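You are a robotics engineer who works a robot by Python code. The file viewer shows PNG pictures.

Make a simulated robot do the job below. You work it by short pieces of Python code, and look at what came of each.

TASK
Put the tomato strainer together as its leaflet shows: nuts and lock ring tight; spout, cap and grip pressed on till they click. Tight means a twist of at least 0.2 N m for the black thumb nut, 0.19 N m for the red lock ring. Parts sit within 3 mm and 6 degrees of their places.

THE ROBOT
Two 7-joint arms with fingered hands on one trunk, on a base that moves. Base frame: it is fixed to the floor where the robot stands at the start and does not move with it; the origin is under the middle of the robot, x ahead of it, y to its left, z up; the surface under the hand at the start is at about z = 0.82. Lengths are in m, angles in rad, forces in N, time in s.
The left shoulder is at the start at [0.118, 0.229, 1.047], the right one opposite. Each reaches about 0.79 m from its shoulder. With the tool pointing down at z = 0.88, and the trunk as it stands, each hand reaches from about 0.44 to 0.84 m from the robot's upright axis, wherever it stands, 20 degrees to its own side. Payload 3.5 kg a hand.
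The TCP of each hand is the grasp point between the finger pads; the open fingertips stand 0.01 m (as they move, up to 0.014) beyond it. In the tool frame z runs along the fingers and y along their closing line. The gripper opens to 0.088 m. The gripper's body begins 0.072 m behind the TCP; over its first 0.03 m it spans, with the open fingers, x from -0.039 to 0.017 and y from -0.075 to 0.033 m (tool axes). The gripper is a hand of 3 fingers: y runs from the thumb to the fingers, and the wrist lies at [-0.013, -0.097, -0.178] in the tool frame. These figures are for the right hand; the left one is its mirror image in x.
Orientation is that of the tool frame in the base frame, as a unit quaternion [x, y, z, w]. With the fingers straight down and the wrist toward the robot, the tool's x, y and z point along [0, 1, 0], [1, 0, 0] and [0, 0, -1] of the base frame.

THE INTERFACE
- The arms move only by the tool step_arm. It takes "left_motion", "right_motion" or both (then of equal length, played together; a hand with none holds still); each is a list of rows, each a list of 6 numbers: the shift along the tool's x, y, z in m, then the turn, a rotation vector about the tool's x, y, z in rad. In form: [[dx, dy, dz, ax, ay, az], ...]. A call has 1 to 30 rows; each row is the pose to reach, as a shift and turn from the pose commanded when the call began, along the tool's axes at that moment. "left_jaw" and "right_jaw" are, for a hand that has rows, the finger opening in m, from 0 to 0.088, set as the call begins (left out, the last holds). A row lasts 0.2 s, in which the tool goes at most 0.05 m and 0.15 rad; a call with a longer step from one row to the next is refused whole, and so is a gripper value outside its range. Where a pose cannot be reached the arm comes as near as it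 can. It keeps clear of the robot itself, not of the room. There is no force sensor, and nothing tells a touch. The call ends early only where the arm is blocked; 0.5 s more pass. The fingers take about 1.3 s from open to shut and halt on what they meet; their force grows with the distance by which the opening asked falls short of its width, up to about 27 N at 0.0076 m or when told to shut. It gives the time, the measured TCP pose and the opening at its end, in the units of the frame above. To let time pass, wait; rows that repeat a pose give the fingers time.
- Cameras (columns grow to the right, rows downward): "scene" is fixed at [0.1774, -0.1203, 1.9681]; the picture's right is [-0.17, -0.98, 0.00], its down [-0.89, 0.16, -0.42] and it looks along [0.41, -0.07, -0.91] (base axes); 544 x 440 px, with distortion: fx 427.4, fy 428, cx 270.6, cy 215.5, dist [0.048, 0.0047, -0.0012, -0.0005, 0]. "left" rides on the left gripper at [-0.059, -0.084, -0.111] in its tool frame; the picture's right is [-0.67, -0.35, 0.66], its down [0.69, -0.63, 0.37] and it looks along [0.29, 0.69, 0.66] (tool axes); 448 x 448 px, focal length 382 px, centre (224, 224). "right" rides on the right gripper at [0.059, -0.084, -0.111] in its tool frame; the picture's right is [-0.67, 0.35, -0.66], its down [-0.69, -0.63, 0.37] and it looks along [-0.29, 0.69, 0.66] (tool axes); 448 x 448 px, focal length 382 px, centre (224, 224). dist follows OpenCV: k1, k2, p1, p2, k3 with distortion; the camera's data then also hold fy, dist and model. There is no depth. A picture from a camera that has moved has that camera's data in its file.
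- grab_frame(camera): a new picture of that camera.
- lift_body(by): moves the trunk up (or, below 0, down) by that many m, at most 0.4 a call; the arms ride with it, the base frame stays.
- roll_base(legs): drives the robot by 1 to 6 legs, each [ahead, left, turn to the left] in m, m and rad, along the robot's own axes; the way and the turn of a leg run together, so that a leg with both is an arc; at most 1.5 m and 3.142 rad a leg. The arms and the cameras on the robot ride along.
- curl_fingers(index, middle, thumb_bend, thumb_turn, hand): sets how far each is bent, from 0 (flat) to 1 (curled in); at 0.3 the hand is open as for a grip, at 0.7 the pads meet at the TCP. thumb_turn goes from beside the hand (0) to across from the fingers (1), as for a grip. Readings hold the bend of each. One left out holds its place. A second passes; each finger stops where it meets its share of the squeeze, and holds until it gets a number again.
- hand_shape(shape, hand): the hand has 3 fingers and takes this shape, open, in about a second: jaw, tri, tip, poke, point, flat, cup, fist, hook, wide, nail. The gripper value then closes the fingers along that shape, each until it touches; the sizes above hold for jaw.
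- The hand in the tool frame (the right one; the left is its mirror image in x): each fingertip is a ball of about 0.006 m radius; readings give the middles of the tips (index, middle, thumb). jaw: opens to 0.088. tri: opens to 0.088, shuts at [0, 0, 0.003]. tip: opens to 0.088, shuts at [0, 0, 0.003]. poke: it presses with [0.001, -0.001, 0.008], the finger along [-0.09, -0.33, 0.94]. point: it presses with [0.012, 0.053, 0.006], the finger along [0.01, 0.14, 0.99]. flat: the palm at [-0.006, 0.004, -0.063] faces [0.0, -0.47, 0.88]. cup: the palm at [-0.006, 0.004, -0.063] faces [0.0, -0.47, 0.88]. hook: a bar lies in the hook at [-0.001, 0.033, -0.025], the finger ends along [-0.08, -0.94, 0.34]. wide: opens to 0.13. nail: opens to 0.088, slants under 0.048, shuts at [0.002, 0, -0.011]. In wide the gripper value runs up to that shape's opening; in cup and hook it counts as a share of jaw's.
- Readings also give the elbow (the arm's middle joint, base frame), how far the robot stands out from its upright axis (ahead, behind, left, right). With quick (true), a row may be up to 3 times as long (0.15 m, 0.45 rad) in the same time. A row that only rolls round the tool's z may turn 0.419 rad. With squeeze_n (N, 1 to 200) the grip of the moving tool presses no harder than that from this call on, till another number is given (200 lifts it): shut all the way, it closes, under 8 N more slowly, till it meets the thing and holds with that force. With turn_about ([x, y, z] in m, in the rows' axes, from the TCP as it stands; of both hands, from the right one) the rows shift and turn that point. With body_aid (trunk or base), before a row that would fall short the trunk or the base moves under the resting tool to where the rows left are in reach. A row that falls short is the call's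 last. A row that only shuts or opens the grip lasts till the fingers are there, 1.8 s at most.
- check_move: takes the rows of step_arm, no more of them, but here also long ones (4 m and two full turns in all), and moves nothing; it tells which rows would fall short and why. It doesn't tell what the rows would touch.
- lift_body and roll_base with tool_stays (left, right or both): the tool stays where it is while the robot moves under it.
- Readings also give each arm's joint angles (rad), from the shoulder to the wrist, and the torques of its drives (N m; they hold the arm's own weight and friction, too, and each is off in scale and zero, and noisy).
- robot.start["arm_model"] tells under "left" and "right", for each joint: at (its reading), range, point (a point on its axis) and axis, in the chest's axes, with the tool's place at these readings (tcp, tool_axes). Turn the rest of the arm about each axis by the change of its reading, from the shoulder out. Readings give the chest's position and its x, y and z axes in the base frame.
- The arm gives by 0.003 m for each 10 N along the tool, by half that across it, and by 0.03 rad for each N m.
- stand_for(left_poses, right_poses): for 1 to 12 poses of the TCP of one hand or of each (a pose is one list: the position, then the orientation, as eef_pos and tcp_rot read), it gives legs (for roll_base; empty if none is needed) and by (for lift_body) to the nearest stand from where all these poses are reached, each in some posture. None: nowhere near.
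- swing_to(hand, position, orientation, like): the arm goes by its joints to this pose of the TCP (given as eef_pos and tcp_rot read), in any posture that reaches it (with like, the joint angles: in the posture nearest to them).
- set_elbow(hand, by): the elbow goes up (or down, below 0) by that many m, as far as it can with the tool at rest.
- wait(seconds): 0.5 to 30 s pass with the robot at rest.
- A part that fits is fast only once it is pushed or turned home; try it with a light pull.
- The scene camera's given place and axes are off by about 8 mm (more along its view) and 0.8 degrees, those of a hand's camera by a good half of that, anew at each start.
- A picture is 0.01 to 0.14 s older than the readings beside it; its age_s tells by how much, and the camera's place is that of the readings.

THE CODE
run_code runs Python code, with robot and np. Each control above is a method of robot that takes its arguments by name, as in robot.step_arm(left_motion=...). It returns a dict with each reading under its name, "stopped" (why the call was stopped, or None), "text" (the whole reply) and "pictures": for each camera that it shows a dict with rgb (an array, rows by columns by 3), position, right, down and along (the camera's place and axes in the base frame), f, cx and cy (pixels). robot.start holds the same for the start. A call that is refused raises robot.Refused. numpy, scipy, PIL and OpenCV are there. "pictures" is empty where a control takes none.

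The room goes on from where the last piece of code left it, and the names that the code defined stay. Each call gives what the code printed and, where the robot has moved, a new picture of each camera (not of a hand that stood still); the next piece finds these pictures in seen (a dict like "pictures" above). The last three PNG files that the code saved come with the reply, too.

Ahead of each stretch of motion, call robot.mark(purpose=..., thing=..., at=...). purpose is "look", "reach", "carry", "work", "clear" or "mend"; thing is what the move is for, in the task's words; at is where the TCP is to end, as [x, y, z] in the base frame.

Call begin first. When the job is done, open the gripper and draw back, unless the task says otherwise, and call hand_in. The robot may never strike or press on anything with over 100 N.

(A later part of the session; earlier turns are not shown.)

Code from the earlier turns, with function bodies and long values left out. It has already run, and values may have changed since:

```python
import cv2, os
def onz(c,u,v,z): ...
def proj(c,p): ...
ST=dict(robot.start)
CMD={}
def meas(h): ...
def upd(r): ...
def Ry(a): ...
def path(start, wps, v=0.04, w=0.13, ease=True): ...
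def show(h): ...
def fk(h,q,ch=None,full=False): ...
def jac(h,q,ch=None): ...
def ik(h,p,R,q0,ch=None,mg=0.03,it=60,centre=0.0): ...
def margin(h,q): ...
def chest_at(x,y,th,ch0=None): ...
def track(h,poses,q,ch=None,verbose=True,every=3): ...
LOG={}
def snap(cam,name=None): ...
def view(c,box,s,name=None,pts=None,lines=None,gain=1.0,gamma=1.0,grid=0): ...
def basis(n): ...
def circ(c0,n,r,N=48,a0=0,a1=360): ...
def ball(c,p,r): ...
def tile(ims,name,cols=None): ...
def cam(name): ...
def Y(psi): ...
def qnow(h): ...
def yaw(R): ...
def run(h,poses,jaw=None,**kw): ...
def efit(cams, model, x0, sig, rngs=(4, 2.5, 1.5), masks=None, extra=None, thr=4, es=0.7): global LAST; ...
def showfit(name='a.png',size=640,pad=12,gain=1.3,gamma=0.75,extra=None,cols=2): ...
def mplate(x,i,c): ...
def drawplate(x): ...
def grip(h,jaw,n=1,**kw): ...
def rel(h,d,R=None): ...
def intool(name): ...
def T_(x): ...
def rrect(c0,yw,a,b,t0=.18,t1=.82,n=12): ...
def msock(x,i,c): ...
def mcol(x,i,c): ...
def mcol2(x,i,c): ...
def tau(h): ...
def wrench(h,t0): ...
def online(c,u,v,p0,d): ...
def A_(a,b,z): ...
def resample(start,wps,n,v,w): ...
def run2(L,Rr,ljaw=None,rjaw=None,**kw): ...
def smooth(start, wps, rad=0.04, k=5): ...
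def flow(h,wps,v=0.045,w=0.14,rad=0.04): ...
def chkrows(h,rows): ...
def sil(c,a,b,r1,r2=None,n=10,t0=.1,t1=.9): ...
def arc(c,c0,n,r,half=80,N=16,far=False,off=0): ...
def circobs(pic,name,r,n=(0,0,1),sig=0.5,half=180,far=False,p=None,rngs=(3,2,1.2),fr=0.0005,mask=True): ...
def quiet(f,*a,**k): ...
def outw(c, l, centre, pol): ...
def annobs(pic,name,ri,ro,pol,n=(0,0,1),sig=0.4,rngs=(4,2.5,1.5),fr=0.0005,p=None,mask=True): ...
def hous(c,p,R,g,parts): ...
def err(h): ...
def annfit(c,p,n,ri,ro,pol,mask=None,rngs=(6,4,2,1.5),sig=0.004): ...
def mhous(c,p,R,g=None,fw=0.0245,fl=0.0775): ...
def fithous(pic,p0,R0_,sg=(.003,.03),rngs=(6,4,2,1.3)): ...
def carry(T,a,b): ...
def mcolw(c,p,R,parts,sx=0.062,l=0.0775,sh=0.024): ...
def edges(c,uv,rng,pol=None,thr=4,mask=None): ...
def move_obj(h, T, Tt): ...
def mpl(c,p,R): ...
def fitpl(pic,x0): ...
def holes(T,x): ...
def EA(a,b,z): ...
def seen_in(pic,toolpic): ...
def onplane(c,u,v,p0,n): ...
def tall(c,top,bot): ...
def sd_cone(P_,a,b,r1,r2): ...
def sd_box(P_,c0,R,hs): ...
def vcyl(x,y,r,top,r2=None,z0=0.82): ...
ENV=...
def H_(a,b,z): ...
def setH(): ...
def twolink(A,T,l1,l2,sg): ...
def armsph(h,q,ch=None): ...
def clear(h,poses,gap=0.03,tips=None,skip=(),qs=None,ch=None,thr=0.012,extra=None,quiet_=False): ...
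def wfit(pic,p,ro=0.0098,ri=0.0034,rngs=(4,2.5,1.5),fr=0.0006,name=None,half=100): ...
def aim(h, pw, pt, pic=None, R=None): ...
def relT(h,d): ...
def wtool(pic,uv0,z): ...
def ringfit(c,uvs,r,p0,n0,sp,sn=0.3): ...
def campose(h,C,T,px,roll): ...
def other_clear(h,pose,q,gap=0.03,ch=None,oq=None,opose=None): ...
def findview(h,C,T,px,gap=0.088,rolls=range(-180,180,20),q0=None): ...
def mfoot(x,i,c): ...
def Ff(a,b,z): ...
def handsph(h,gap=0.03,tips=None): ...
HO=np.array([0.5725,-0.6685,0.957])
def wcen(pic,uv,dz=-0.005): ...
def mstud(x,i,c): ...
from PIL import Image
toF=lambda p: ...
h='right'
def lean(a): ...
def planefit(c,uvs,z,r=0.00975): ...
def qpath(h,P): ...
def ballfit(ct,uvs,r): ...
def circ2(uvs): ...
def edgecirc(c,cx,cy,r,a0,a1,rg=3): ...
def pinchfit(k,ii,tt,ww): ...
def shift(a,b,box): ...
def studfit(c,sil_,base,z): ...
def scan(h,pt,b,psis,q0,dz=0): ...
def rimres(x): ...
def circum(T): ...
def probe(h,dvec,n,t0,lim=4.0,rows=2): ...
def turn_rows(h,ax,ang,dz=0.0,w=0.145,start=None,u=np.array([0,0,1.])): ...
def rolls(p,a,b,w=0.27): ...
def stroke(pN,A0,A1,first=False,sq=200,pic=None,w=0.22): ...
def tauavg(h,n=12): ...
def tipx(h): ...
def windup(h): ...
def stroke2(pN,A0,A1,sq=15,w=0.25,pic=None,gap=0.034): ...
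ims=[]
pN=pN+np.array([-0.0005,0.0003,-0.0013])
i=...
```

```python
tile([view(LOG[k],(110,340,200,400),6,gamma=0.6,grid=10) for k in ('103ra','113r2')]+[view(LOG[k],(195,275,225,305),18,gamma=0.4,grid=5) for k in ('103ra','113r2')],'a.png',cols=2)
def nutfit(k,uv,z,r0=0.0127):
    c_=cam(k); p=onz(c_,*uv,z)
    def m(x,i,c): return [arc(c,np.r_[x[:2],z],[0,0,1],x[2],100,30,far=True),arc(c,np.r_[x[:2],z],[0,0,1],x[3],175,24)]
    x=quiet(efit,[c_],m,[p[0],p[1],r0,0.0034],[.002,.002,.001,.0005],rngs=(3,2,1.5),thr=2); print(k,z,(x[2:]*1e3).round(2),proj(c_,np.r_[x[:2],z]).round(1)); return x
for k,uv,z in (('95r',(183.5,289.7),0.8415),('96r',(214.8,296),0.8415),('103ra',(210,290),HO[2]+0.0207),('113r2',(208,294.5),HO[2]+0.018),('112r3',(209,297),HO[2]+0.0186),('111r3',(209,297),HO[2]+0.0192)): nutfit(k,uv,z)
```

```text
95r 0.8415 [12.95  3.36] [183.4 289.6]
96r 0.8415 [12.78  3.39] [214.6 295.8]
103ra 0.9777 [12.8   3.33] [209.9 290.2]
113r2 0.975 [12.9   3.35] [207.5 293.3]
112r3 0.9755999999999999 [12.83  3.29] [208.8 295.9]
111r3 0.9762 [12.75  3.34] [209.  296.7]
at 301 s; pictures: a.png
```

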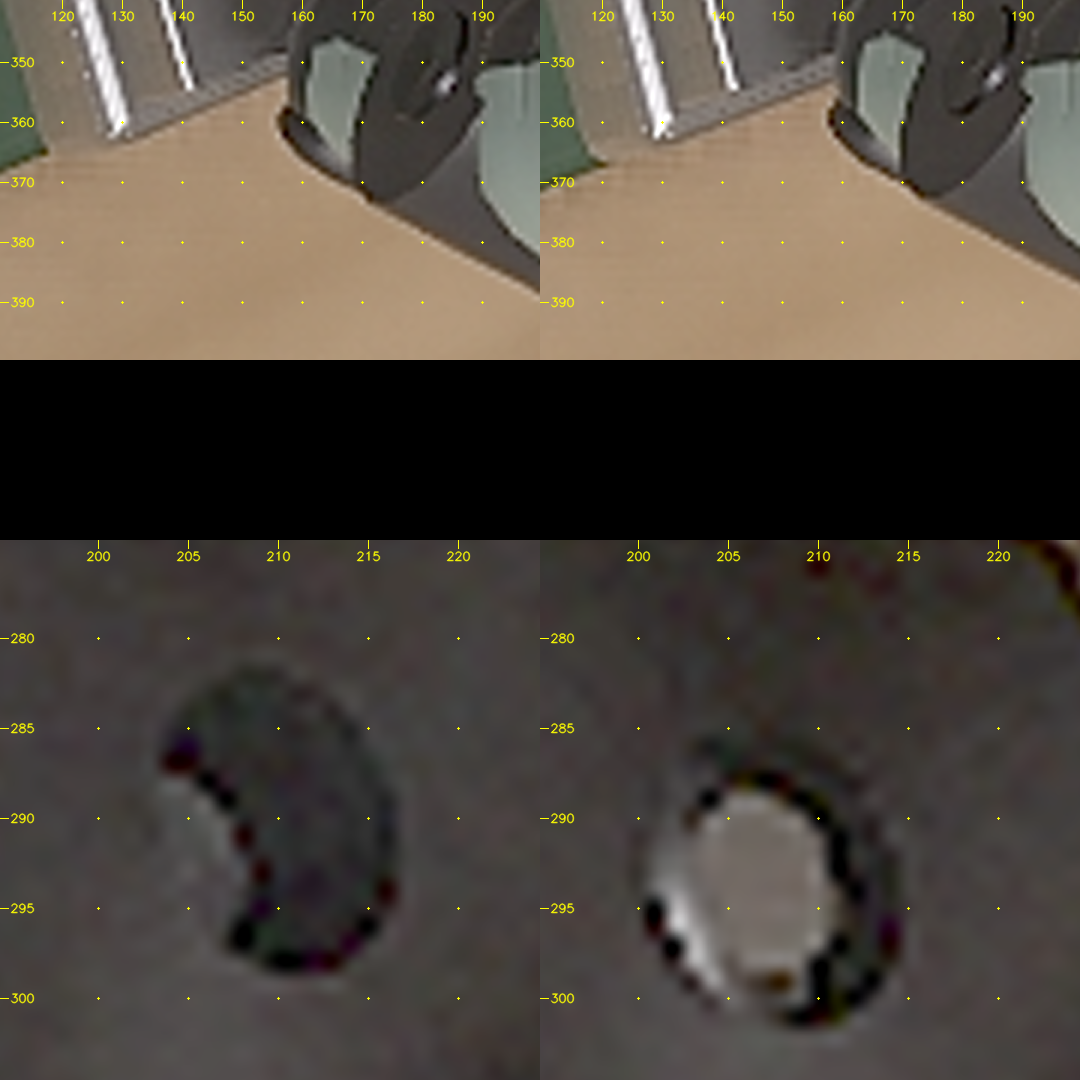

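```python
def studoff(k,uv=(209,294)):
    c_=cam(k); z=HO[2]+0.018; p=onz(c_,*uv,z)
    def m(x,i,c): return [arc(c,np.r_[x[:2],z],[0,0,1],0.01282,100,30,far=True),arc(c,np.r_[x[:2],z],[0,0,1],0.0124,60,16)]
    x=quiet(efit,[c_],m,p[:2],[.003,.003],rngs=(5,3,2,1.5),thr=2); u=proj(c_,np.r_[x,z])
    g=c_['rgb'].astype(float).mean(2); u0,v0=int(round(u[0])),int(round(u[1])); w=g[v0-8:v0+9,u0-7:u0+8]; yy,xx=np.mgrid[v0-8:v0+9,u0-7:u0+8]
    base=np.median(g[v0-14:v0+15,u0+9:u0+14]); m_=np.clip((w-base)/(np.percentile(w,80)-base+1e-6),0,1)
    prof=m_[5:12].mean(0); j=max(i for i in range(len(prof)) if prof[i]>0.5); e=xx[0,j]+((prof[j]-0.5)/(prof[j]-prof[j+1]) if j+1<len(prof) else 0)
    return u.round(1),round(e-u[0],2)
for k in ['111r0','111r1','111r2','111r3','112r0','112r1','112r2','112r3','113r0','113r1','113r2']: print(k,studoff(k))
for i in range(3):
    W=stroke2(pN,-58,-140,pic='114r%d'%i); print(studoff('114r%d'%i))
    if W>3.5: break
tile([view(LOG['114r%d'%k],(155,255,240,340),4.5,gamma=0.4,grid=10) for k in range(i+1)],'a.png')
```

```text
111r0 (array([209.1, 293.8]), np.float64(0.02))
111r1 (array([210.9, 295.5]), np.float64(0.03))
111r2 (array([209. , 295.6]), np.float64(0.35))
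111r3 (array([208.5, 296.4]), np.float64(0.7))
112r0 (array([208. , 295.3]), np.float64(1.13))
112r1 (array([211. , 294.1]), np.float64(1.35))
112r2 (array([209.4, 297.5]), np.float64(1.76))
112r3 (array([208.6, 295.8]), np.float64(2.03))
113r0 (array([211.2, 293.7]), np.float64(2.33))
113r1 (array([212.2, 293. ]), np.float64(2.86))
113r2 (array([207.4, 293.3]), np.float64(2.85))
t 306.3 gap 0.0131 [-0.54 -0.53  0.13] [[6.1, 12.5], [-10.2, 10.1], [-1.5, -17.2]] W 2.0
(array([211.1, 293.3]), np.float64(3.19))
t 311.0 gap 0.0130 [-0.55 -0.49  0.2 ] [[3.9, 12.4], [-10.5, 9.7], [-1.9, -17.3]] W -0.1
(array([207.1, 291.5]), np.float64(3.45))
t 315.6 gap 0.0147 [-0.71 -0.59  0.25] [[5.5, 13.9], [-8.8, 11.3], [-0.9, -16.8]] W 2.2
(array([208.3, 292.7]), np.float64(4.07))
at 316 s; pictures: scene, a.png
```

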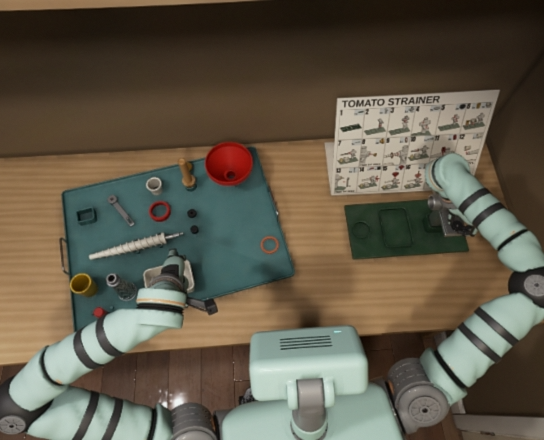

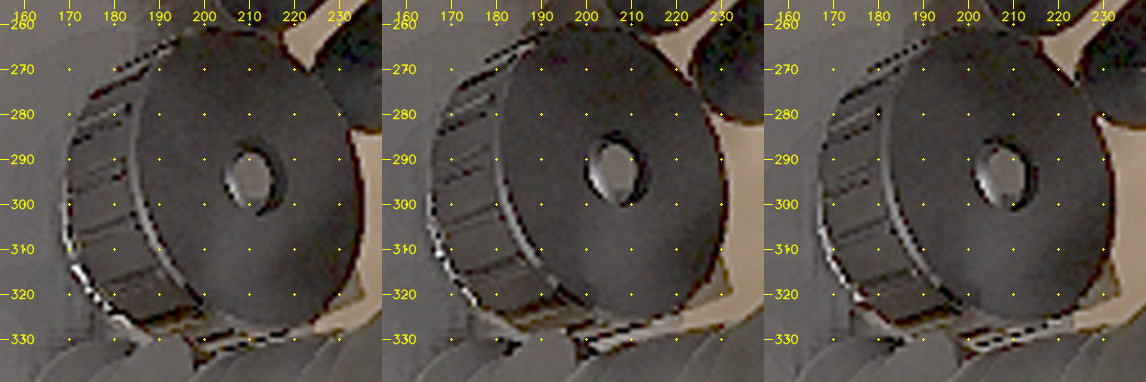

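```python
pN=pN+np.array([0,0,-0.0007])
prev=4.07
for i in range(4):
    W=stroke2(pN,-56,-142,pic='115r%d'%i,w=0.3); u,e=studoff('115r%d'%i); print(u,e)
    if W>3.5: break
tile([view(LOG['115r%d'%k],(155,255,240,340),3.5,gamma=0.4,grid=10) for k in range(i+1)],'a.png')
```

```text
t 320.7 gap 0.0164 [-0.82 -0.44  0.31] [[5.2, 13.5], [-10.3, 12.8], [-4.1, -16.6]] W 3.6
[208.8 291.2] 4.1
at 321 s; pictures: scene, a.png
```

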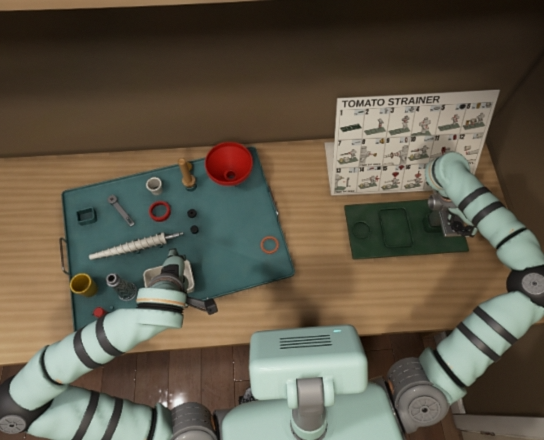

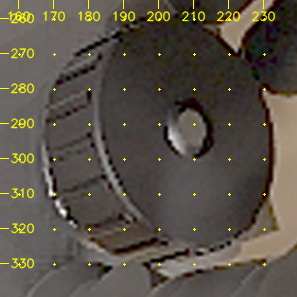

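```python
run(h,[CMD[h]]+rolls(pN,-142,-58,0.36),0.034); snap('right','116ra'); print(studoff('116ra'),tau(h)[4:])
run(h,[CMD[h]]+rolls(pN,-58,-73,0.14),0.0,squeeze_n=18); print(tau(h)[4:].round(2),tipx(h),'W %.1f'%windup(h)); snap('right','116rb')
run(h,rolls(pN,-73,-88,0.14)); print(tau(h)[4:].round(2),tipx(h),'W %.1f'%windup(h)); snap('right','116rc')
tile([view(LOG[k],(155,250,240,335),6,gamma=0.4,grid=10) for k in ('115r0','116ra','116rb','116rc')],'a.png',cols=2)
```

```text
(array([209.8, 291.7]), np.float64(4.36)) [-0.35 -0.32  0.09]
[-0.54 -0.16  0.15] [[5.7, 13.7], [-9.9, 12.2], [-2.0, -16.9]] W 2.4
[-0.58 -0.23  0.19] [[6.3, 14.1], [-9.0, 11.4], [-1.7, -17.1]] W 3.6
at 326 s; pictures: scene, right, a.png
```

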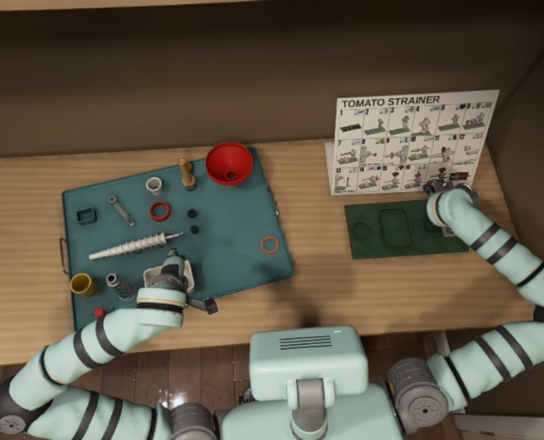

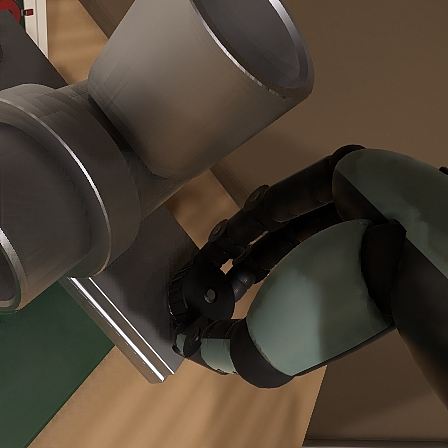

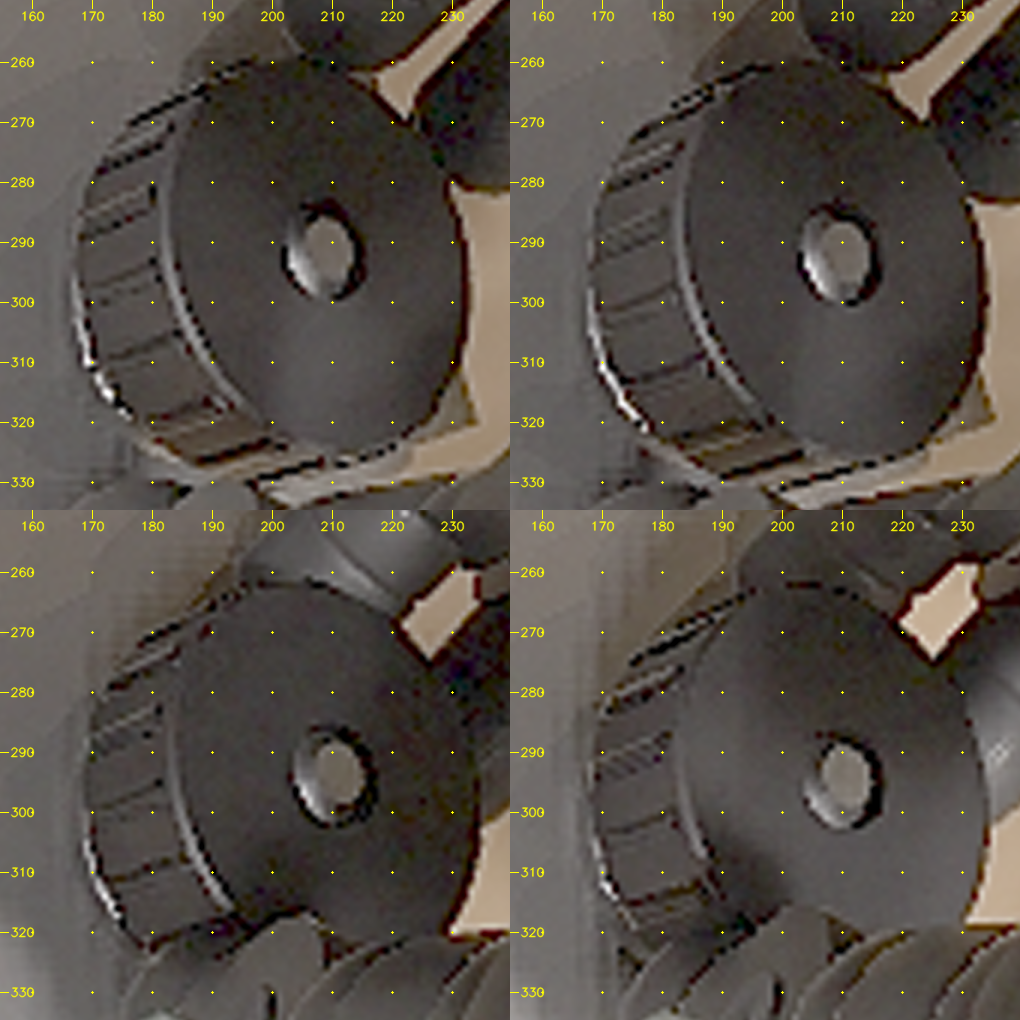

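```python
for a,b,k in ((-88,-108,'116rd'),(-108,-128,'116re')):
    run(h,rolls(pN,a,b,0.18)); print(tau(h)[4:].round(2),tipx(h),'W %.1f'%windup(h)); snap('right',k)
tile([view(LOG[k],(155,240,250,345),5,gamma=0.45,grid=10) for k in ('116rd','116re')],'a.png',cols=2)
```

```text
[-0.34  0.18  0.28] [[5.5, 13.6], [-9.0, 11.4], [-1.1, -16.6]] W 2.2
[-0.55 -0.13  0.32] [[5.3, 13.4], [-9.0, 11.4], [-4.3, -16.1]] W 5.2
at 328 s; pictures: scene, right, a.png
```

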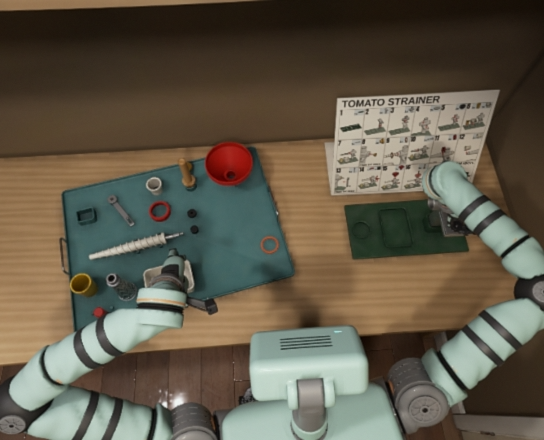

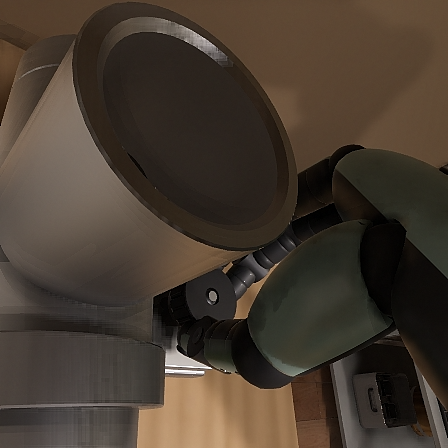

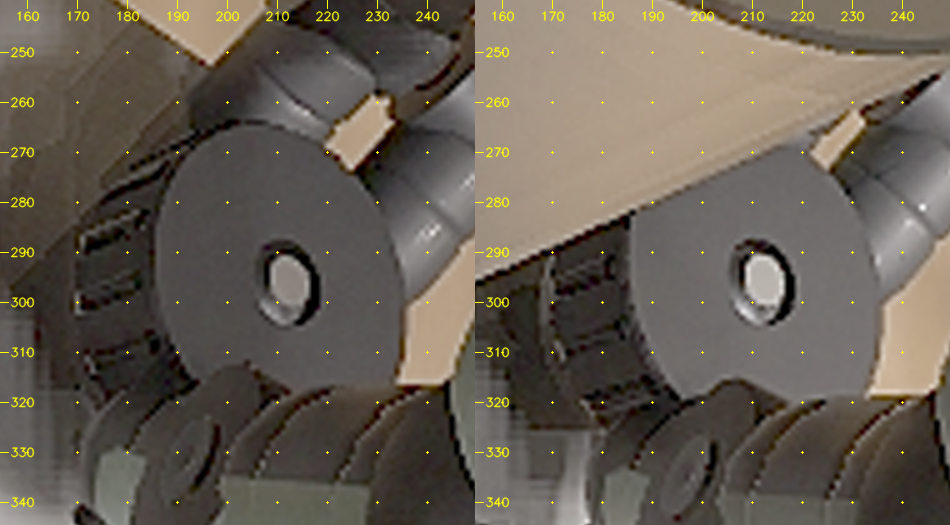

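```python
run(h,[CMD[h]]+rolls(pN,-128,-62,0.36),0.034); snap('right','117ra'); print(studoff('117ra'),tau(h)[4:])
run(h,[CMD[h]]+rolls(pN,-62,-92,0.18),0.0,squeeze_n=23); print(tau(h)[4:].round(2),tipx(h),'W %.1f'%windup(h)); snap('right','117rb')
for a,b,k in ((-92,-107,'117rc'),(-107,-122,'117rd')):
    run(h,rolls(pN,a,b,0.14)); print(tau(h)[4:].round(2),tipx(h),'W %.1f'%windup(h)); snap('right',k)
tile([view(LOG[k],(155,250,240,335),6,gamma=0.4,grid=10) for k in ('117ra','117rb','117rc','117rd')],'a.png',cols=2)
```

```text
(array([207.8, 293.4]), np.float64(4.41)) [-0.37 -0.3   0.16]
[-0.5   0.04  0.21] [[5.1, 12.7], [-9.2, 12.2], [-4.7, -16.9]] W 5.2
[-1.05 -0.47  0.35] [[9.9, 11.5], [-8.6, 12.0], [-5.4, -15.2]] W 11.3
[-1.81 -1.69  0.54] [[6.0, 15.2], [-10.3, 8.5], [-1.5, -14.4]] W 1.8
at 334 s; pictures: scene, right, a.png
```

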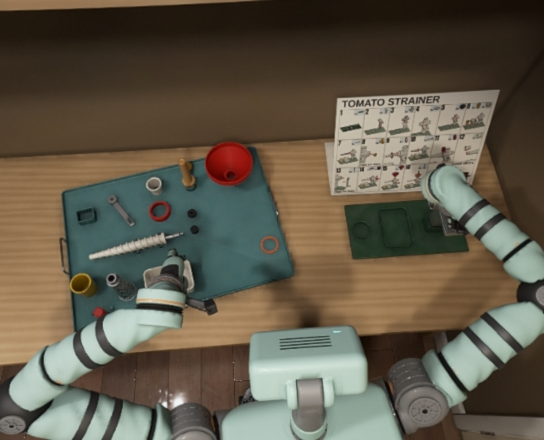

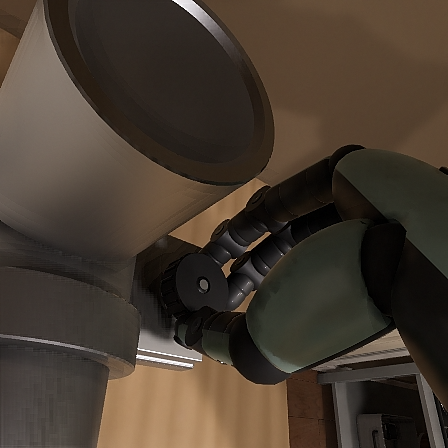

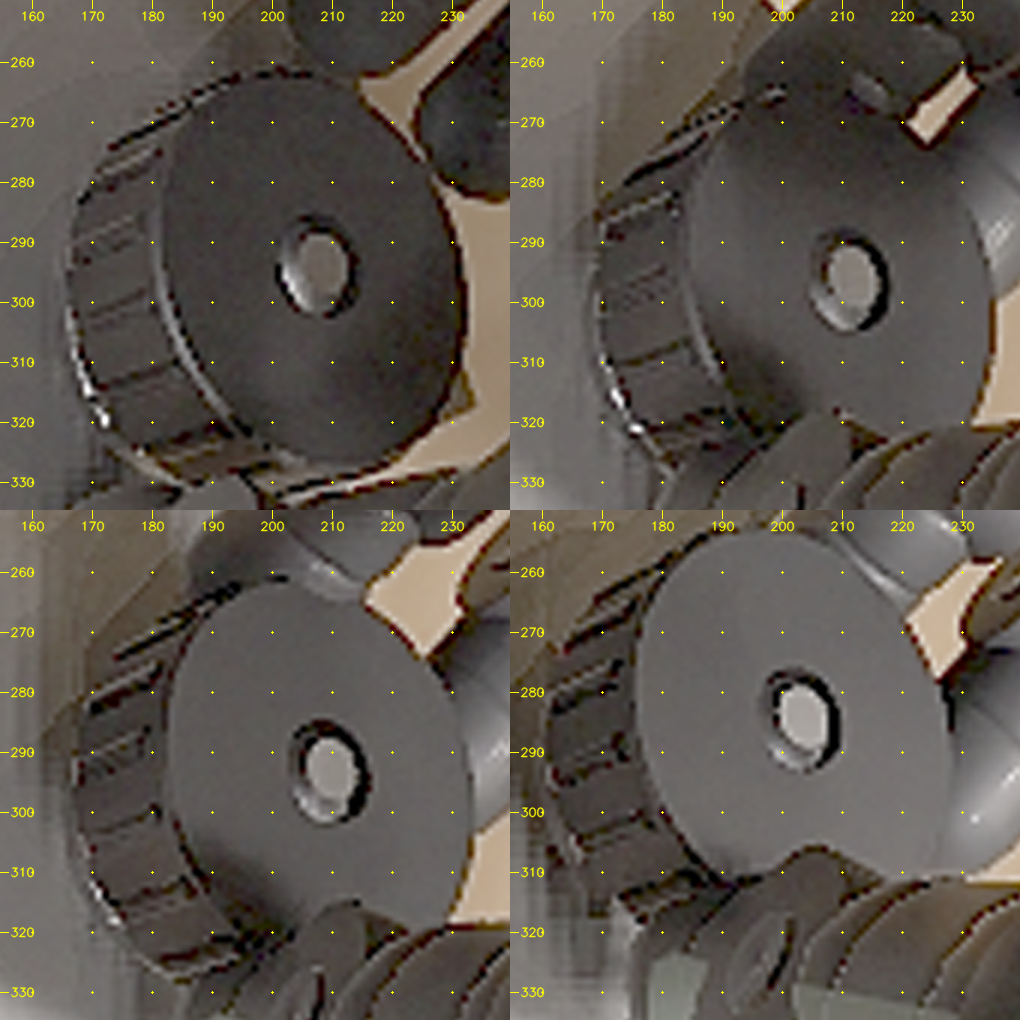

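```python
def nutc(k,uv=(209,294),z=None):
    c_=cam(k); z=z or HO[2]+0.0173; p=onz(c_,*uv,z)
    def m(x,i,c): return [arc(c,np.r_[x[:2],z],[0,0,1],0.01282,100,30,far=True),arc(c,np.r_[x[:2],z],[0,0,1],0.0124,60,16),arc(c,np.r_[x[:2],z],[0,0,1],0.00335,175,20)]
    x=quiet(efit,[c_],m,p[:2],[.003,.003],rngs=(4,3,2,1.5),thr=2); return np.r_[x,z]
def unwrap(k,uv,a0=20,a1=190,z=None):
    c_=cam(k); p=nutc(k,uv,z); A=np.radians(np.arange(a0,a1,0.25)); Z=np.linspace(0.0005,0.009,18)
    Q=np.stack([p[0]+0.013*np.cos(A)[None]+0*Z[:,None],p[1]+0.013*np.sin(A)[None]+0*Z[:,None],p[2]-Z[:,None]+0*A[None]],-1).reshape(-1,3)
    uv_=proj(c_,Q).reshape(len(Z),len(A),2).astype(np.float32); g=cv2.remap(c_['rgb'].astype(np.float32).mean(2),uv_[...,0],uv_[...,1],cv2.INTER_CUBIC)
    g=np.clip((g-np.percentile(g,3))/(np.percentile(g,85)-np.percentile(g,3))*200,0,255).astype(np.uint8)
    im=cv2.cvtColor(cv2.resize(g,None,fx=1.5,fy=3),cv2.COLOR_GRAY2RGB); cv2.putText(im,k+' %d'%yaw(LOG[k]['tool'][1]),(2,14),0,0.5,(255,255,0),1)
    for a in range(a0,a1,20): cv2.line(im,(int((a-a0)*6),48),(int((a-a0)*6),54),(255,0,0),1)
    return im
KS=[('113r0',(211,294)),('113r1',(212,293)),('113r2',(207.5,293)),('114r0',(211,293)),('114r1',(207,291.5)),('114r2',(208,293)),('115r0',(209,291)),('116ra',(210,292)),('116rb',(210,294)),('116rc',(210,294.5)),('116rd',(212,296)),('116re',(212,296)),('117ra',(208,293.5)),('117rb',(211,296.5)),('117rc',(209,293)),('117rd',(203,285))]
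Image.fromarray(np.vstack([unwrap(k,uv) for k,uv in KS])).save('a.png')
```

```text
at 334 s; pictures: a.png
```

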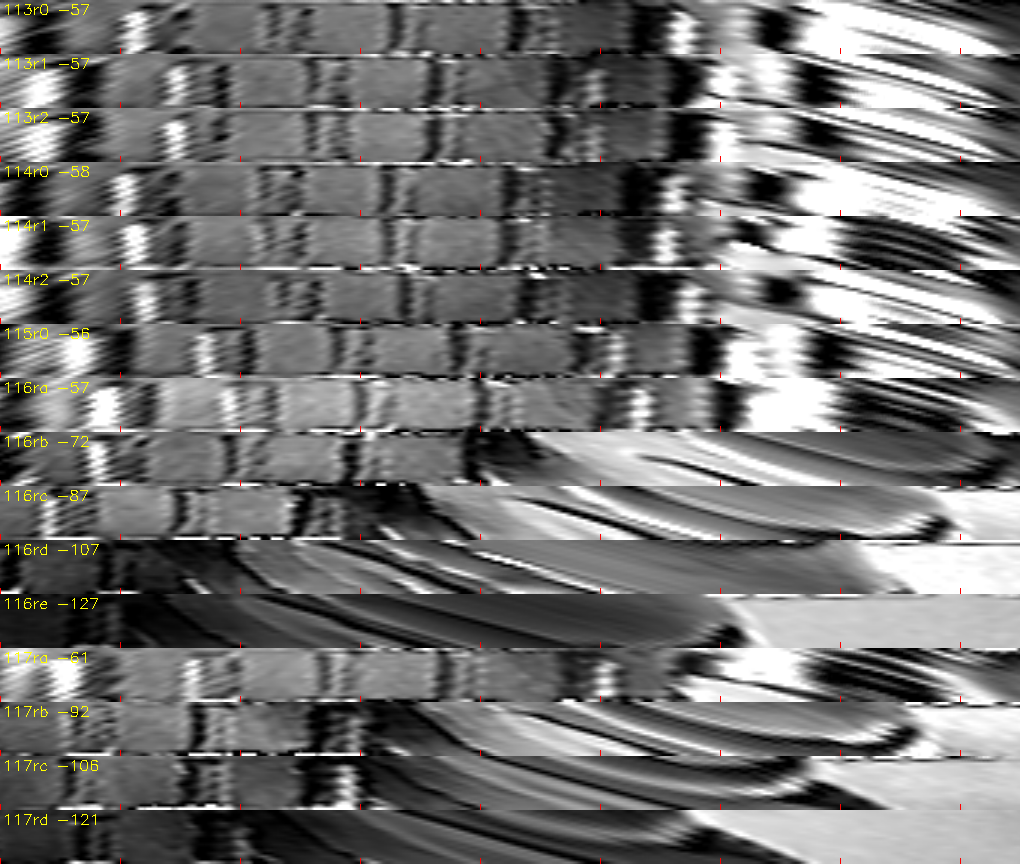

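```python
show(h); tl=tau(h).copy(); print(tipx(h))
run(h,[CMD[h]],0.034); show(h); tf=tau(h).copy(); snap('right','118r'); print(tipx(h))
p_,R_,J,_=jac(h,qnow(h)); print(J.round(3))
def wr4(h,dt,q=None,pt=None):
    p_,R_,J,_=jac(h,qnow(h) if q is None else q); sg=np.array([.5,.5,.3,.3,.07,.07,.06])
    A=-J.T[:,[0,1,2,5]]/sg[:,None]; x=np.linalg.lstsq(A,dt/sg,rcond=None)[0]; C=np.linalg.inv(A.T@A); return x.round(2),np.sqrt(np.diag(C)).round(2),((A@x-dt/sg)).round(1)
print(wr4(h,tl-tf)); print('tool force',R_.T@wr4(h,tl-tf)[0][:3])
print(proj(cam('118r'),nutc('118r',(209,293))),proj(cam('117rd'),nutc('117rd',(203,285))))
tile([view(LOG[k],(150,235,250,335),5,gamma=0.45,grid=10) for k in ('117rd','118r')],'a.png',cols=2)
```

```text
right t 333.4 pos [ 0.5095 -0.6599  0.9725] err [-0.6628  1.6996  0.4   ] rot err [0.0632 0.2203 0.3138] gap 0.0119 
   q [2.574, 1.592, -2.234, 1.684, -2.597, 2.625, -1.756] tau [7.62, -4.96, 4.86, -2.26, -1.81, -1.69, 0.54]
[[6.0, 15.2], [-10.3, 8.5], [-1.5, -14.4]]
right t 335.0 pos [ 0.5109 -0.6615  0.9723] err [0.7372 0.0996 0.2   ] rot err [0.0632 0.2204 0.062 ] gap 0.0359 
   q [2.573, 1.59, -2.232, 1.679, -2.595, 2.627, -1.754] tau [6.44, -5.01, 4.3, -1.19, -0.29, -0.15, 0.06]
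[[5.2, 23.6], [-9.0, 23.8], [0.3, -24.7]]
[[ 0.125 -0.176  0.17  -0.084 -0.081 -0.128  0.018]
 [ 0.108 -0.214  0.173  0.191  0.171  0.1   -0.024]
 [ 0.324 -0.107  0.22  -0.1   -0.068 -0.021  0.008]
 [ 0.091  0.647  0.298 -0.079  0.914  0.336 -0.319]
 [-0.955 -0.159 -0.848  0.435  0.391  0.239 -0.509]
 [ 0.282 -0.746  0.438  0.897 -0.11  -0.911 -0.8  ]]
(array([-9.88,  4.53,  0.7 ,  0.19]), array([0.97, 0.51, 1.05, 0.07]), array([-1.4, -1.2,  0.3, -2.4,  0.2,  0.3, -0.7]))
tool force [-10.7774   1.4051  -0.706 ]
[210.6606 293.9832] [202.1789 284.3888]
at 335 s; pictures: scene, right, a.png
```

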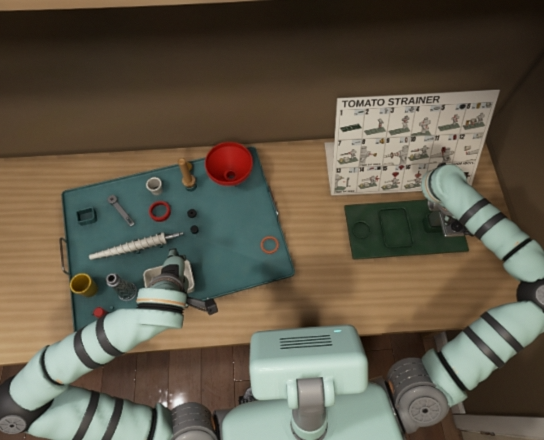

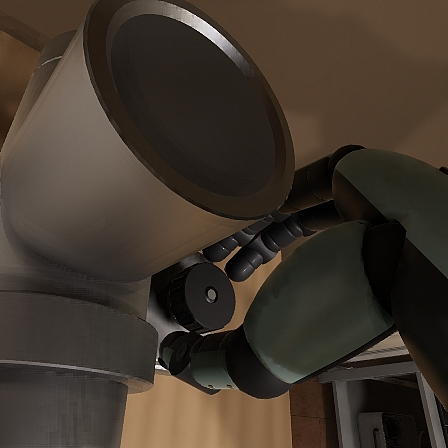

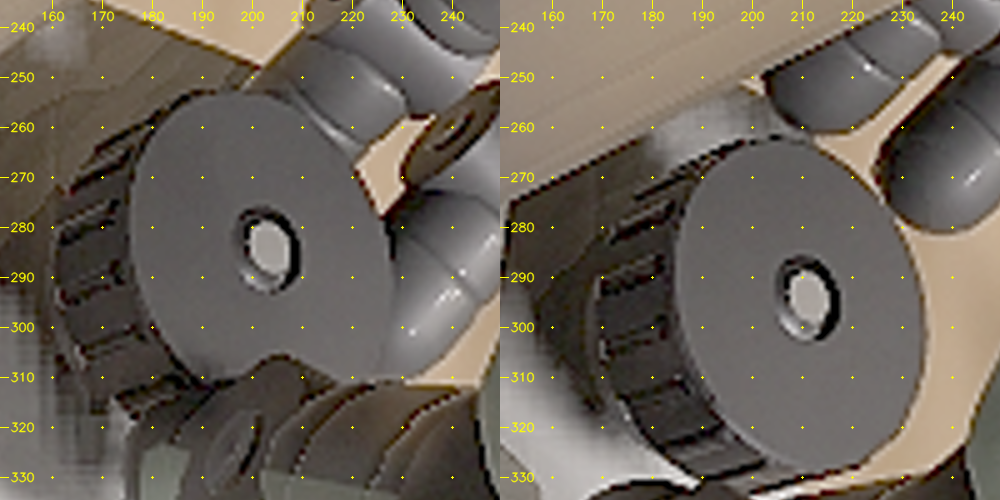

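```python
tpt=np.array([[0,0.024,0.003],[-0.007,-0.003,-0.042],[0,-0.024,0.003]]); mt=np.array([0,0,0.003])
def tpose(ax,psi,al): R=Y(psi)@Ry(al); return (ax-R@mt,R)
print((Y(-96)@Ry(40))[:,2],ENV['leaflet'])
def scan2(ax,al,psis,b,q0):
    ch=chest_at(*b); q=q0; out=''
    # lean first, then sweep
    k0=len(psis)//2
    for a in np.linspace(0,al,6): q,e=ik(h,*tpose(ax,psis[k0],a),q,ch,mg=0.02,centre=0.05,it=40)
    res={}
    for seq in (psis[k0:],psis[:k0][::-1]):
        qq=q
        for s in seq:
            P_=tpose(ax,s,al); qq,e=ik(h,*P_,qq,ch,mg=0.02,centre=0.05,it=50)
            o=clear(h,[P_],gap=0.036,tips=tpt,qs=[qq],ch=ch,skip=('plate',),quiet_=True)[0]; res[s]='%d:%s%d%s'%(s,'' if e<1e-3 else 'X',o[0],o[1][:3])
    return ' '.join(res[s] for s in psis)
for b in [(0.036,-0.186,0),(-0.04,-0.186,0)]:
  for al in (35,50,65):
    print(b[0],'near',al,scan2(Ff(-62,0,13),al,list(range(-170,-29,15)),b,qnow(h)))
for b in [(0.036,-0.186,0),(0.085,-0.186,0)]:
  for al in (-35,-50,-65):
    print(b[0],'far',al,scan2(Ff(62,0,13),al,list(range(-110,11,15)),b,np.array([2.25,1.7,-1.8,1.75,-2.4,1.8,-2.2])))
```

```text
[ 0.6393 -0.0672 -0.766 ] ('b', array([ 0.7666, -0.6236,  0.9555]), array([[-0.1311,  0.4803, -0.8672],
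       [-0.9914, -0.0635,  0.1147],
       [ 0.    ,  0.8748,  0.4845]]), (0.21, 0.15, 0.003))
0.036 near 35 -170:2col -155:9col -140:16col -125:22col -110:X28col -95:34col -80:30bar -65:24bar -50:17bar -35:10bar
0.036 near 50 -170:X2col -155:11col -140:18col -125:23col -110:28col -95:34col -80:30bar -65:25bar -50:20bar -35:12bar
0.036 near 65 -170:X4col -155:14col -140:19col -125:23col -110:28col -95:X34col -80:X30bar -65:25bar -50:21bar -35:15bar
-0.04 near 35 -170:2col -155:9col -140:16col -125:22col -110:28col -95:34col -80:30bar -65:24bar -50:17bar -35:10bar
-0.04 near 50 -170:2col -155:11col -140:18col -125:23col -110:28col -95:X34col -80:30bar -65:25bar -50:20bar -35:12bar
-0.04 near 65 -170:X4col -155:X14col -140:X19col -125:23col -110:28col -95:X34col -80:X30bar -65:25bar -50:21bar -35:15bar
0.036 far -35 -110:X2lea -95:X21lea -80:27col -65:22col -50:16col -35:8col -20:1col -5:-6col 10:X-7inl
0.036 far -50 -110:X-15lea -95:X-6lea -80:X20lea -65:X22col -50:18col -35:11col -20:1col -5:-10col 10:-14bar
0.036 far -65 -110:X-48lea -95:X-29lea -80:X-1lea -65:X22col -50:X19col -35:13col -20:3col -5:-8bar 10:X-18bar
0.085 far -35 -110:X2lea -95:21lea -80:27col -65:22col -50:16col -35:8col -20:1col -5:-6col 10:X-7inl
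0.085 far -50 -110:X-15lea -95:X-6lea -80:X20lea -65:22col -50:18col -35:11col -20:1col -5:-10col 10:X-14bar
0.085 far -65 -110:X-48lea -95:X-29lea -80:X-1lea -65:X22col -50:19col -35:13col -20:3col -5:X-8bar 10:X-18bar
at 335 s; pictures: none, as the robot has not moved
```

```python
AXN=nutc('118r',(210,294)); print(toF(AXN),toF(pN))
axc=pN.copy(); axc[2]=AXN[2]-0.0042+(CMD[h][0][2]-meas(h)[0][2]); print(toF(axc))
for al,a,b in [(50,-45,-90),(50,-60,-105),(55,-105,-150),(45,-100,-145),(45,-115,-155),(55,-40,-85),(40,-70,-120)]:
    P=path(CMD[h],[tpose(axc,a,al)],v=0.02,w=0.14); n0=len(P); P+=[tpose(axc,s,al) for s in np.linspace(a,b,8)[1:]]
    qs,es=track(h,P,qnow(h),verbose=False); print(al,a,b,n0,es.max().round(4),qs[n0-1].round(1),qs[-1].round(1),min(margin(h,q).min() for q in qs).round(2)); chkrows(h,P)
```

```text
[-61.6573   0.6633  17.3   ] [-62.7179   0.0729  15.1   ]
[-62.7179   0.0729  12.9   ]
50 -45 -90 13 0.0 [ 1.9  2.4 -1.7  2.2 -1.6  0.5 -2. ] [ 1.5  2.2 -1.2  2.5 -2.8  1.5 -0.8] 0.05
right 20 rows: every row is in reach
50 -60 -105 11 0.0001 [ 1.9  2.5 -1.6  2.3 -2.3  0.7 -1.3] [ 0.9  2.1 -0.6  2.4 -2.8  1.9 -0.7] 0.04
right 18 rows: every row is in reach
55 -105 -150 9 0.0656 [ 2.9  1.8 -2.5  2.2 -2.8  2.1 -0.9] [ 2.7  1.3 -2.5  2.  -2.7  2.5 -0.4] 0.02
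right 16 rows: right hand would fall short: row 6, 7, 8, 9, 10, 11, 12, 13, 14 (row 6: joint 1, 3, 5 at its end (1 is at the shoulder); short by 0.001 m and 0.105 rad; another posture of the arm reaches the last pose; with body_aid the robot looks for a place from which the rows are in reach)
45 -100 -145 8 0.0001 [ 1.6  2.1 -1.2  2.4 -2.8  1.9 -0.9] [-0.3  2.5  0.4  1.9 -2.2  2.1 -0.4] 0.02
right 15 rows: every row is in reach
45 -115 -155 7 0.0243 [ 2.9  1.7 -2.5  2.2 -2.8  2.2 -0.8] [ 2.7  1.4 -2.5  1.9 -2.5  2.5 -0.5] 0.02
right 14 rows: right hand would fall short: row 6, 7, 8, 9 (row 6: joint 1, 3, 5 at its end (1 is at the shoulder); short by 0.002 m and 0.105 rad; another posture of the arm reaches the last pose; with body_aid the robot looks for a place from which the rows are in reach)
55 -40 -85 13 0.0001 [ 2.   2.5 -1.8  2.1 -1.3  0.5 -2.4] [ 1.5  2.3 -1.3  2.5 -2.8  1.3 -0.6] 0.02
right 20 rows: every row is in reach
40 -70 -120 10 0.0001 [ 1.8  2.3 -1.5  2.3 -2.4  1.2 -1.3] [ 0.1  2.3  0.2  2.1 -2.5  2.  -0.7] 0.03
right 17 rows: right hand would fall short: row 16 (row 16: joint 5 at its end (1 is at the shoulder); short by 0.0 m and 0.087 rad; another posture of the arm reaches the last pose; with body_aid the robot looks for a place from which the rows are in reach)
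at 335 s; pictures: scene
```

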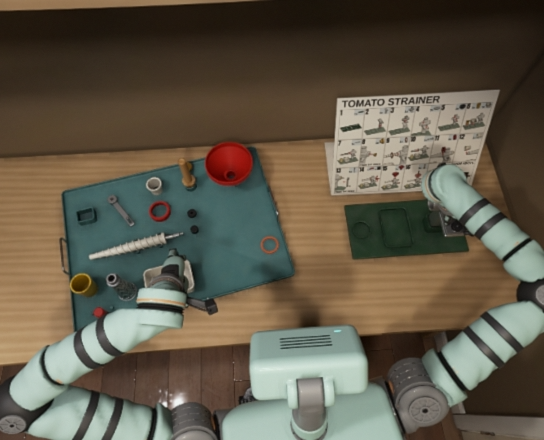

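```python
tpo=np.array([[0,0.049,0.002],[-0.007,-0.003,-0.04],[0,-0.049,0.002]])
clear(h,[CMD[h]],gap=0.088,tips=tpo,thr=0.03,skip=('plate',))
axc=Ff(-62.4,0.3,13.2)
P=path(CMD[h],[tpose(axc,-48,50)],v=0.02,w=0.14); P2=[tpose(axc,s,50) for s in np.linspace(-48,-88,7)[1:]]
qs=track(h,P+P2,qnow(h),verbose=False)[0]; o=clear(h,P+P2,gap=0.036,tips=tpt,qs=qs,thr=0.04,skip=('plate',)); print([fk(h,q,None,True)[2][3].round(2).tolist() for q in qs[::4]]); ok=chkrows(h,P+P2)
robot.mark(purpose='work',thing='thumb nut',at=P2[-1][0].tolist())
if ok and o[0][0]>8:
    upd(robot.hand_shape(shape='tip',hand='right')); run(h,P,0.036); show(h); print(ST['right_elbow'])
snap('right','119r'); c=cam('119r'); pm,Rm=meas(h); tips=np.array(ST['right_fingertips']); print(tips)
top=Ff(-61.7,0.6,17.3)
view(c,(150,230,270,350),8,'a.png',gamma=0.45,grid=10,lines=[proj(c,circ(top,[0,0,1],0.0128)),(ball(c,pm+Rm@tips[0],0.006),1)]);
```

```text
clear: [(9.2, 'collar', 0, 'thumbtip'), (13.4, 'barrel', 0, 'thumbtip'), (19.3, 'inlet', 0, 'thumb'), (27.9, 'neck', 0, 'thumbtip')]
clear: [(17.5, 'collar', 0, 'thumbtip'), (19.6, 'barrel', 11, 'indextip'), (23.1, 'inlet', 0, 'thumb'), (26.3, 'neck', 11, 'indextip'), (32.7, 'post', 11, 'indextip')]
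[[0.27, -0.67, 1.17], [0.18, -0.71, 1.12], [0.08, -0.7, 1.11], [0.05, -0.68, 1.12], [0.09, -0.69, 1.14]]
right 18 rows: every row is in reach
right t 338.9 pos [ 0.5084 -0.6633  0.9716] err [-0.3957 -0.3538 -0.5284] rot err [0.2643 0.1567 0.0521] gap 0.036 
   q [2.44, 2.529, -1.984, 2.168, -1.988, 0.887, -2.016] tau [0.94, -6.38, 4.7, 0.22, -0.11, -0.62, 0.0]
[0.0514, -0.697, 1.0194]
[[ 0.0004  0.024   0.0035]
 [-0.007  -0.0026 -0.0391]
 [-0.0005 -0.0241  0.0017]]
at 339 s; pictures: scene, right, a.png
```

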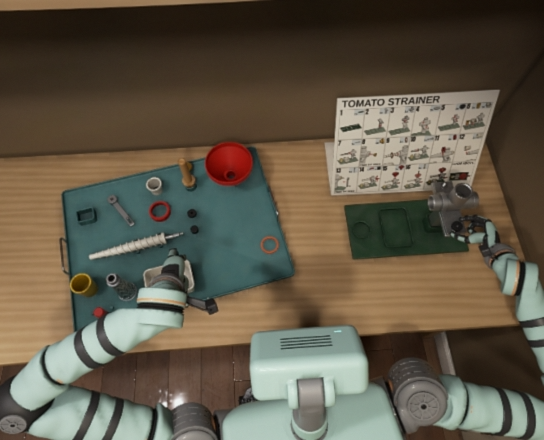

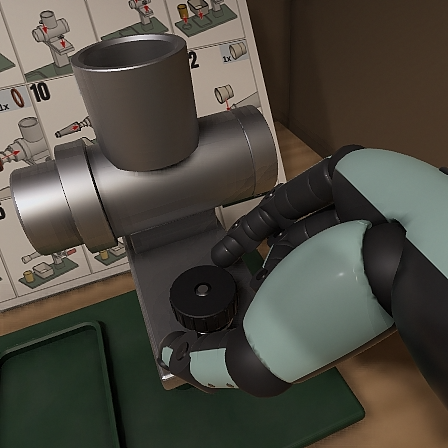

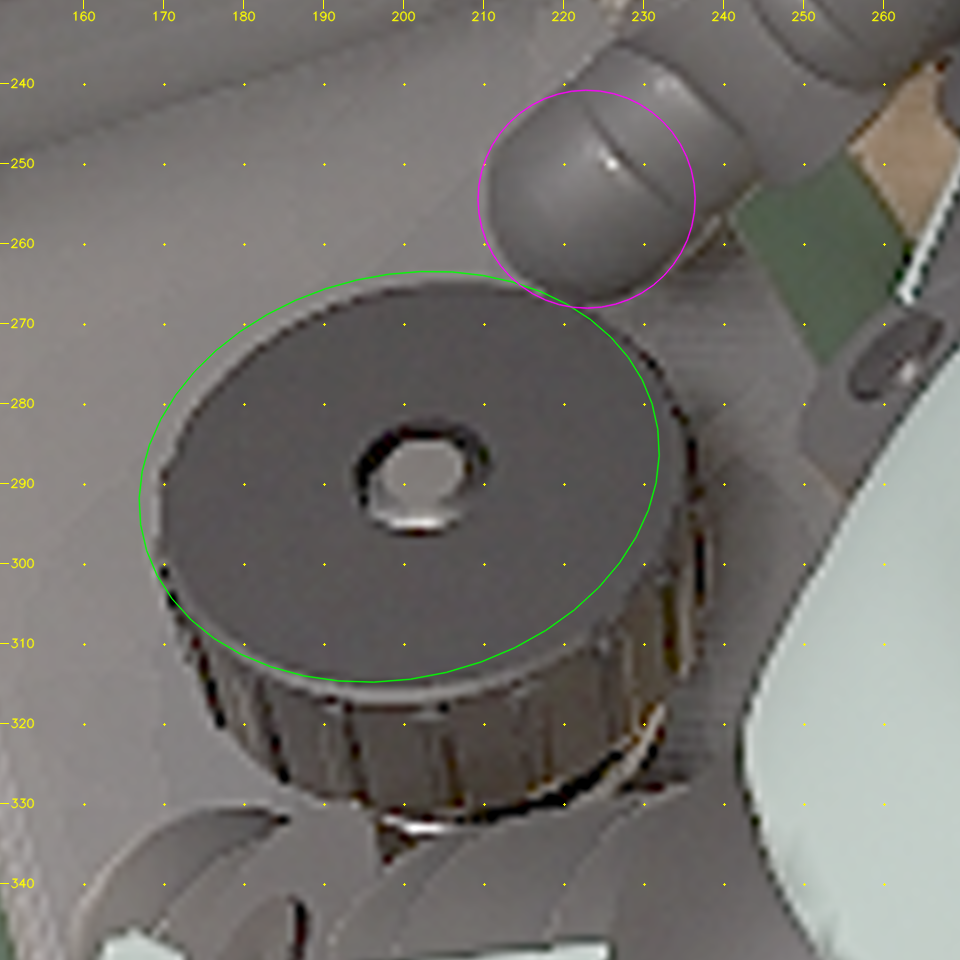

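```python
tp_=onz(c,202.3,289.3,HO[2]+0.0173); print(toF(tp_),Rm.T@(tp_-[0,0,0.0043]-pm)*1e3)
p,R=aim(h,tp_-[0,0,0.0043],mt); axc=p+R@mt; print(toF(axc))
tf=tau(h).copy()
def mz(h,tf):
    x,sd,r=wr4(h,tau(h)-tf); return x
run(h,[(p,R)]*2,0.0,squeeze_n=200); print(ST['right_finger_gap'],tipx(h),tau(h).round(2)); snap('right','120ra')
LT=[]
for a,b,k in ((-48,-64,'120rb'),(-64,-78,'120rc')):
    run(h,[tpose(axc,s,50) for s in np.linspace(a,b,4)[1:]]); print(tau(h).round(2),(np.array(ST['right_fingertips'])*1e3).round(1).tolist(),ST['right_finger_gap']); snap('right',k); LT.append((tau(h).copy(),qnow(h).copy()))
tile([view(LOG[k],(155,240,250,345),4,gamma=0.45,grid=10) for k in ('120ra','120rb','120rc')],'a.png',cols=3)
Image.fromarray(np.vstack([unwrap(k,uv,a0=60,a1=230) for k,uv in [('117ra',(208,293.5)),('119r',(202.3,289.3)),('120ra',(200,288)),('120rb',(200,288)),('120rc',(200,288))]])).save('b.png')
```

```text
[-63.093   -0.1591  17.3   ] [ 0.0725 -0.1992  2.5806]
[-62.7304   0.226   13.5259]
0.0187 [[0.2, 14.4], [-6.4, -2.5], [0.0, -14.1]] [ 0.94 -6.04  5.21 -0.15 -0.26 -0.69  0.13]
[ 1.28 -3.29  5.35 -1.54 -1.42 -0.37  0.22] [[1.9, 16.0, 3.1], [-6.5, -2.0, -49.3], [-2.7, -14.2, 1.7]] 0.0186
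[ 0.87 -2.26  5.19 -1.7  -1.5   0.32  0.33] [[1.1, 15.6, 3.3], [-6.5, -2.0, -49.3], [-3.7, -14.2, 0.7]] 0.0179
at 343 s; pictures: scene, right, a.png, b.png
```

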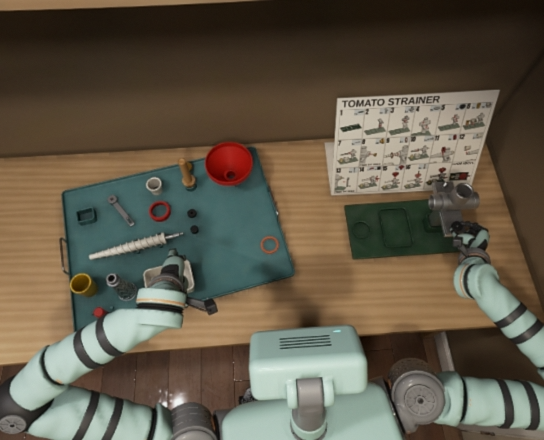

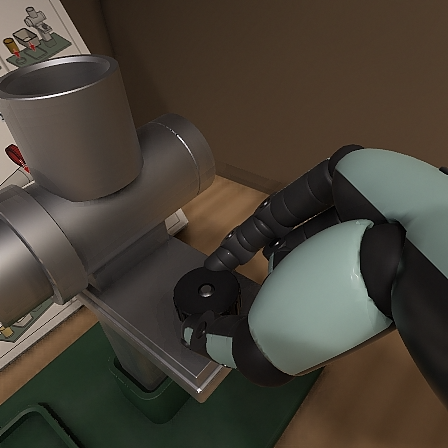

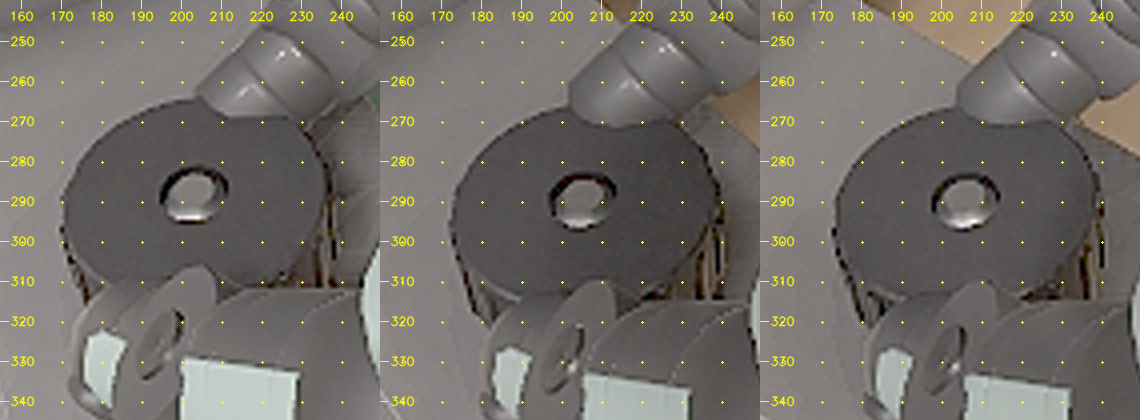

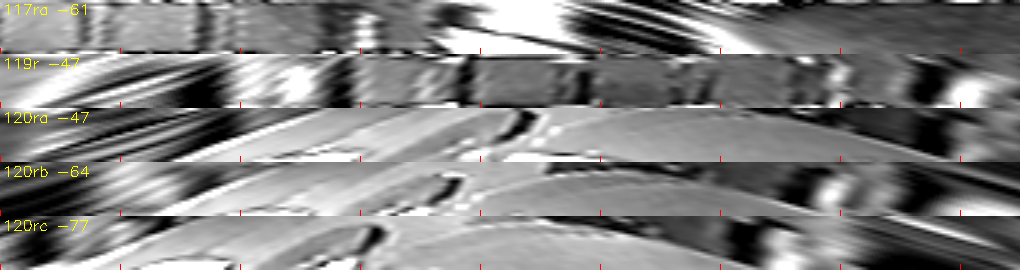

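```python
tl=tau(h).copy()
run(h,[CMD[h]],0.036); tf=tau(h).copy(); snap('right','121r'); print(tf.round(2))
print(wr4(h,tl-tf)); print(wrench(h,tl).round(2)*-1)
p_,R_,J,_=jac(h,qnow(h)); print(J.round(3))
Image.fromarray(np.vstack([unwrap(k,uv,a0=70,a1=240) for k,uv in [('119r',(202.3,289.3)),('121r',(202,289))]])).save('b.png')
tile([view(LOG[k],(160,255,250,345),6,gamma=0.45,grid=10) for k in ('119r','121r')],'a.png')
```

```text
[ 1.28 -4.23  4.24 -0.43 -0.53 -0.39  0.02]
(array([ 4.1 ,  3.9 , -4.45,  0.38]), array([1.37, 0.6 , 0.74, 0.1 ]), array([ 1.7,  0.6,  1.7, -2.6,  2.2, -0.3, -0.4]))
[ 4.83  2.13 -1.76  0.46  0.59  0.71]
[[ 0.123 -0.211  0.079 -0.051 -0.047 -0.102  0.014]
 [ 0.108 -0.289  0.007  0.415  0.099 -0.097 -0.008]
 [ 0.327 -0.013  0.414 -0.061 -0.138 -0.095  0.027]
 [ 0.092  0.372 -0.366 -0.106  0.884  0.375  0.723]
 [-0.955 -0.23  -0.927  0.132  0.466  0.42  -0.463]
 [ 0.282 -0.899  0.085  0.986  0.032 -0.827 -0.513]]
at 344 s; pictures: scene, right, b.png, a.png
```

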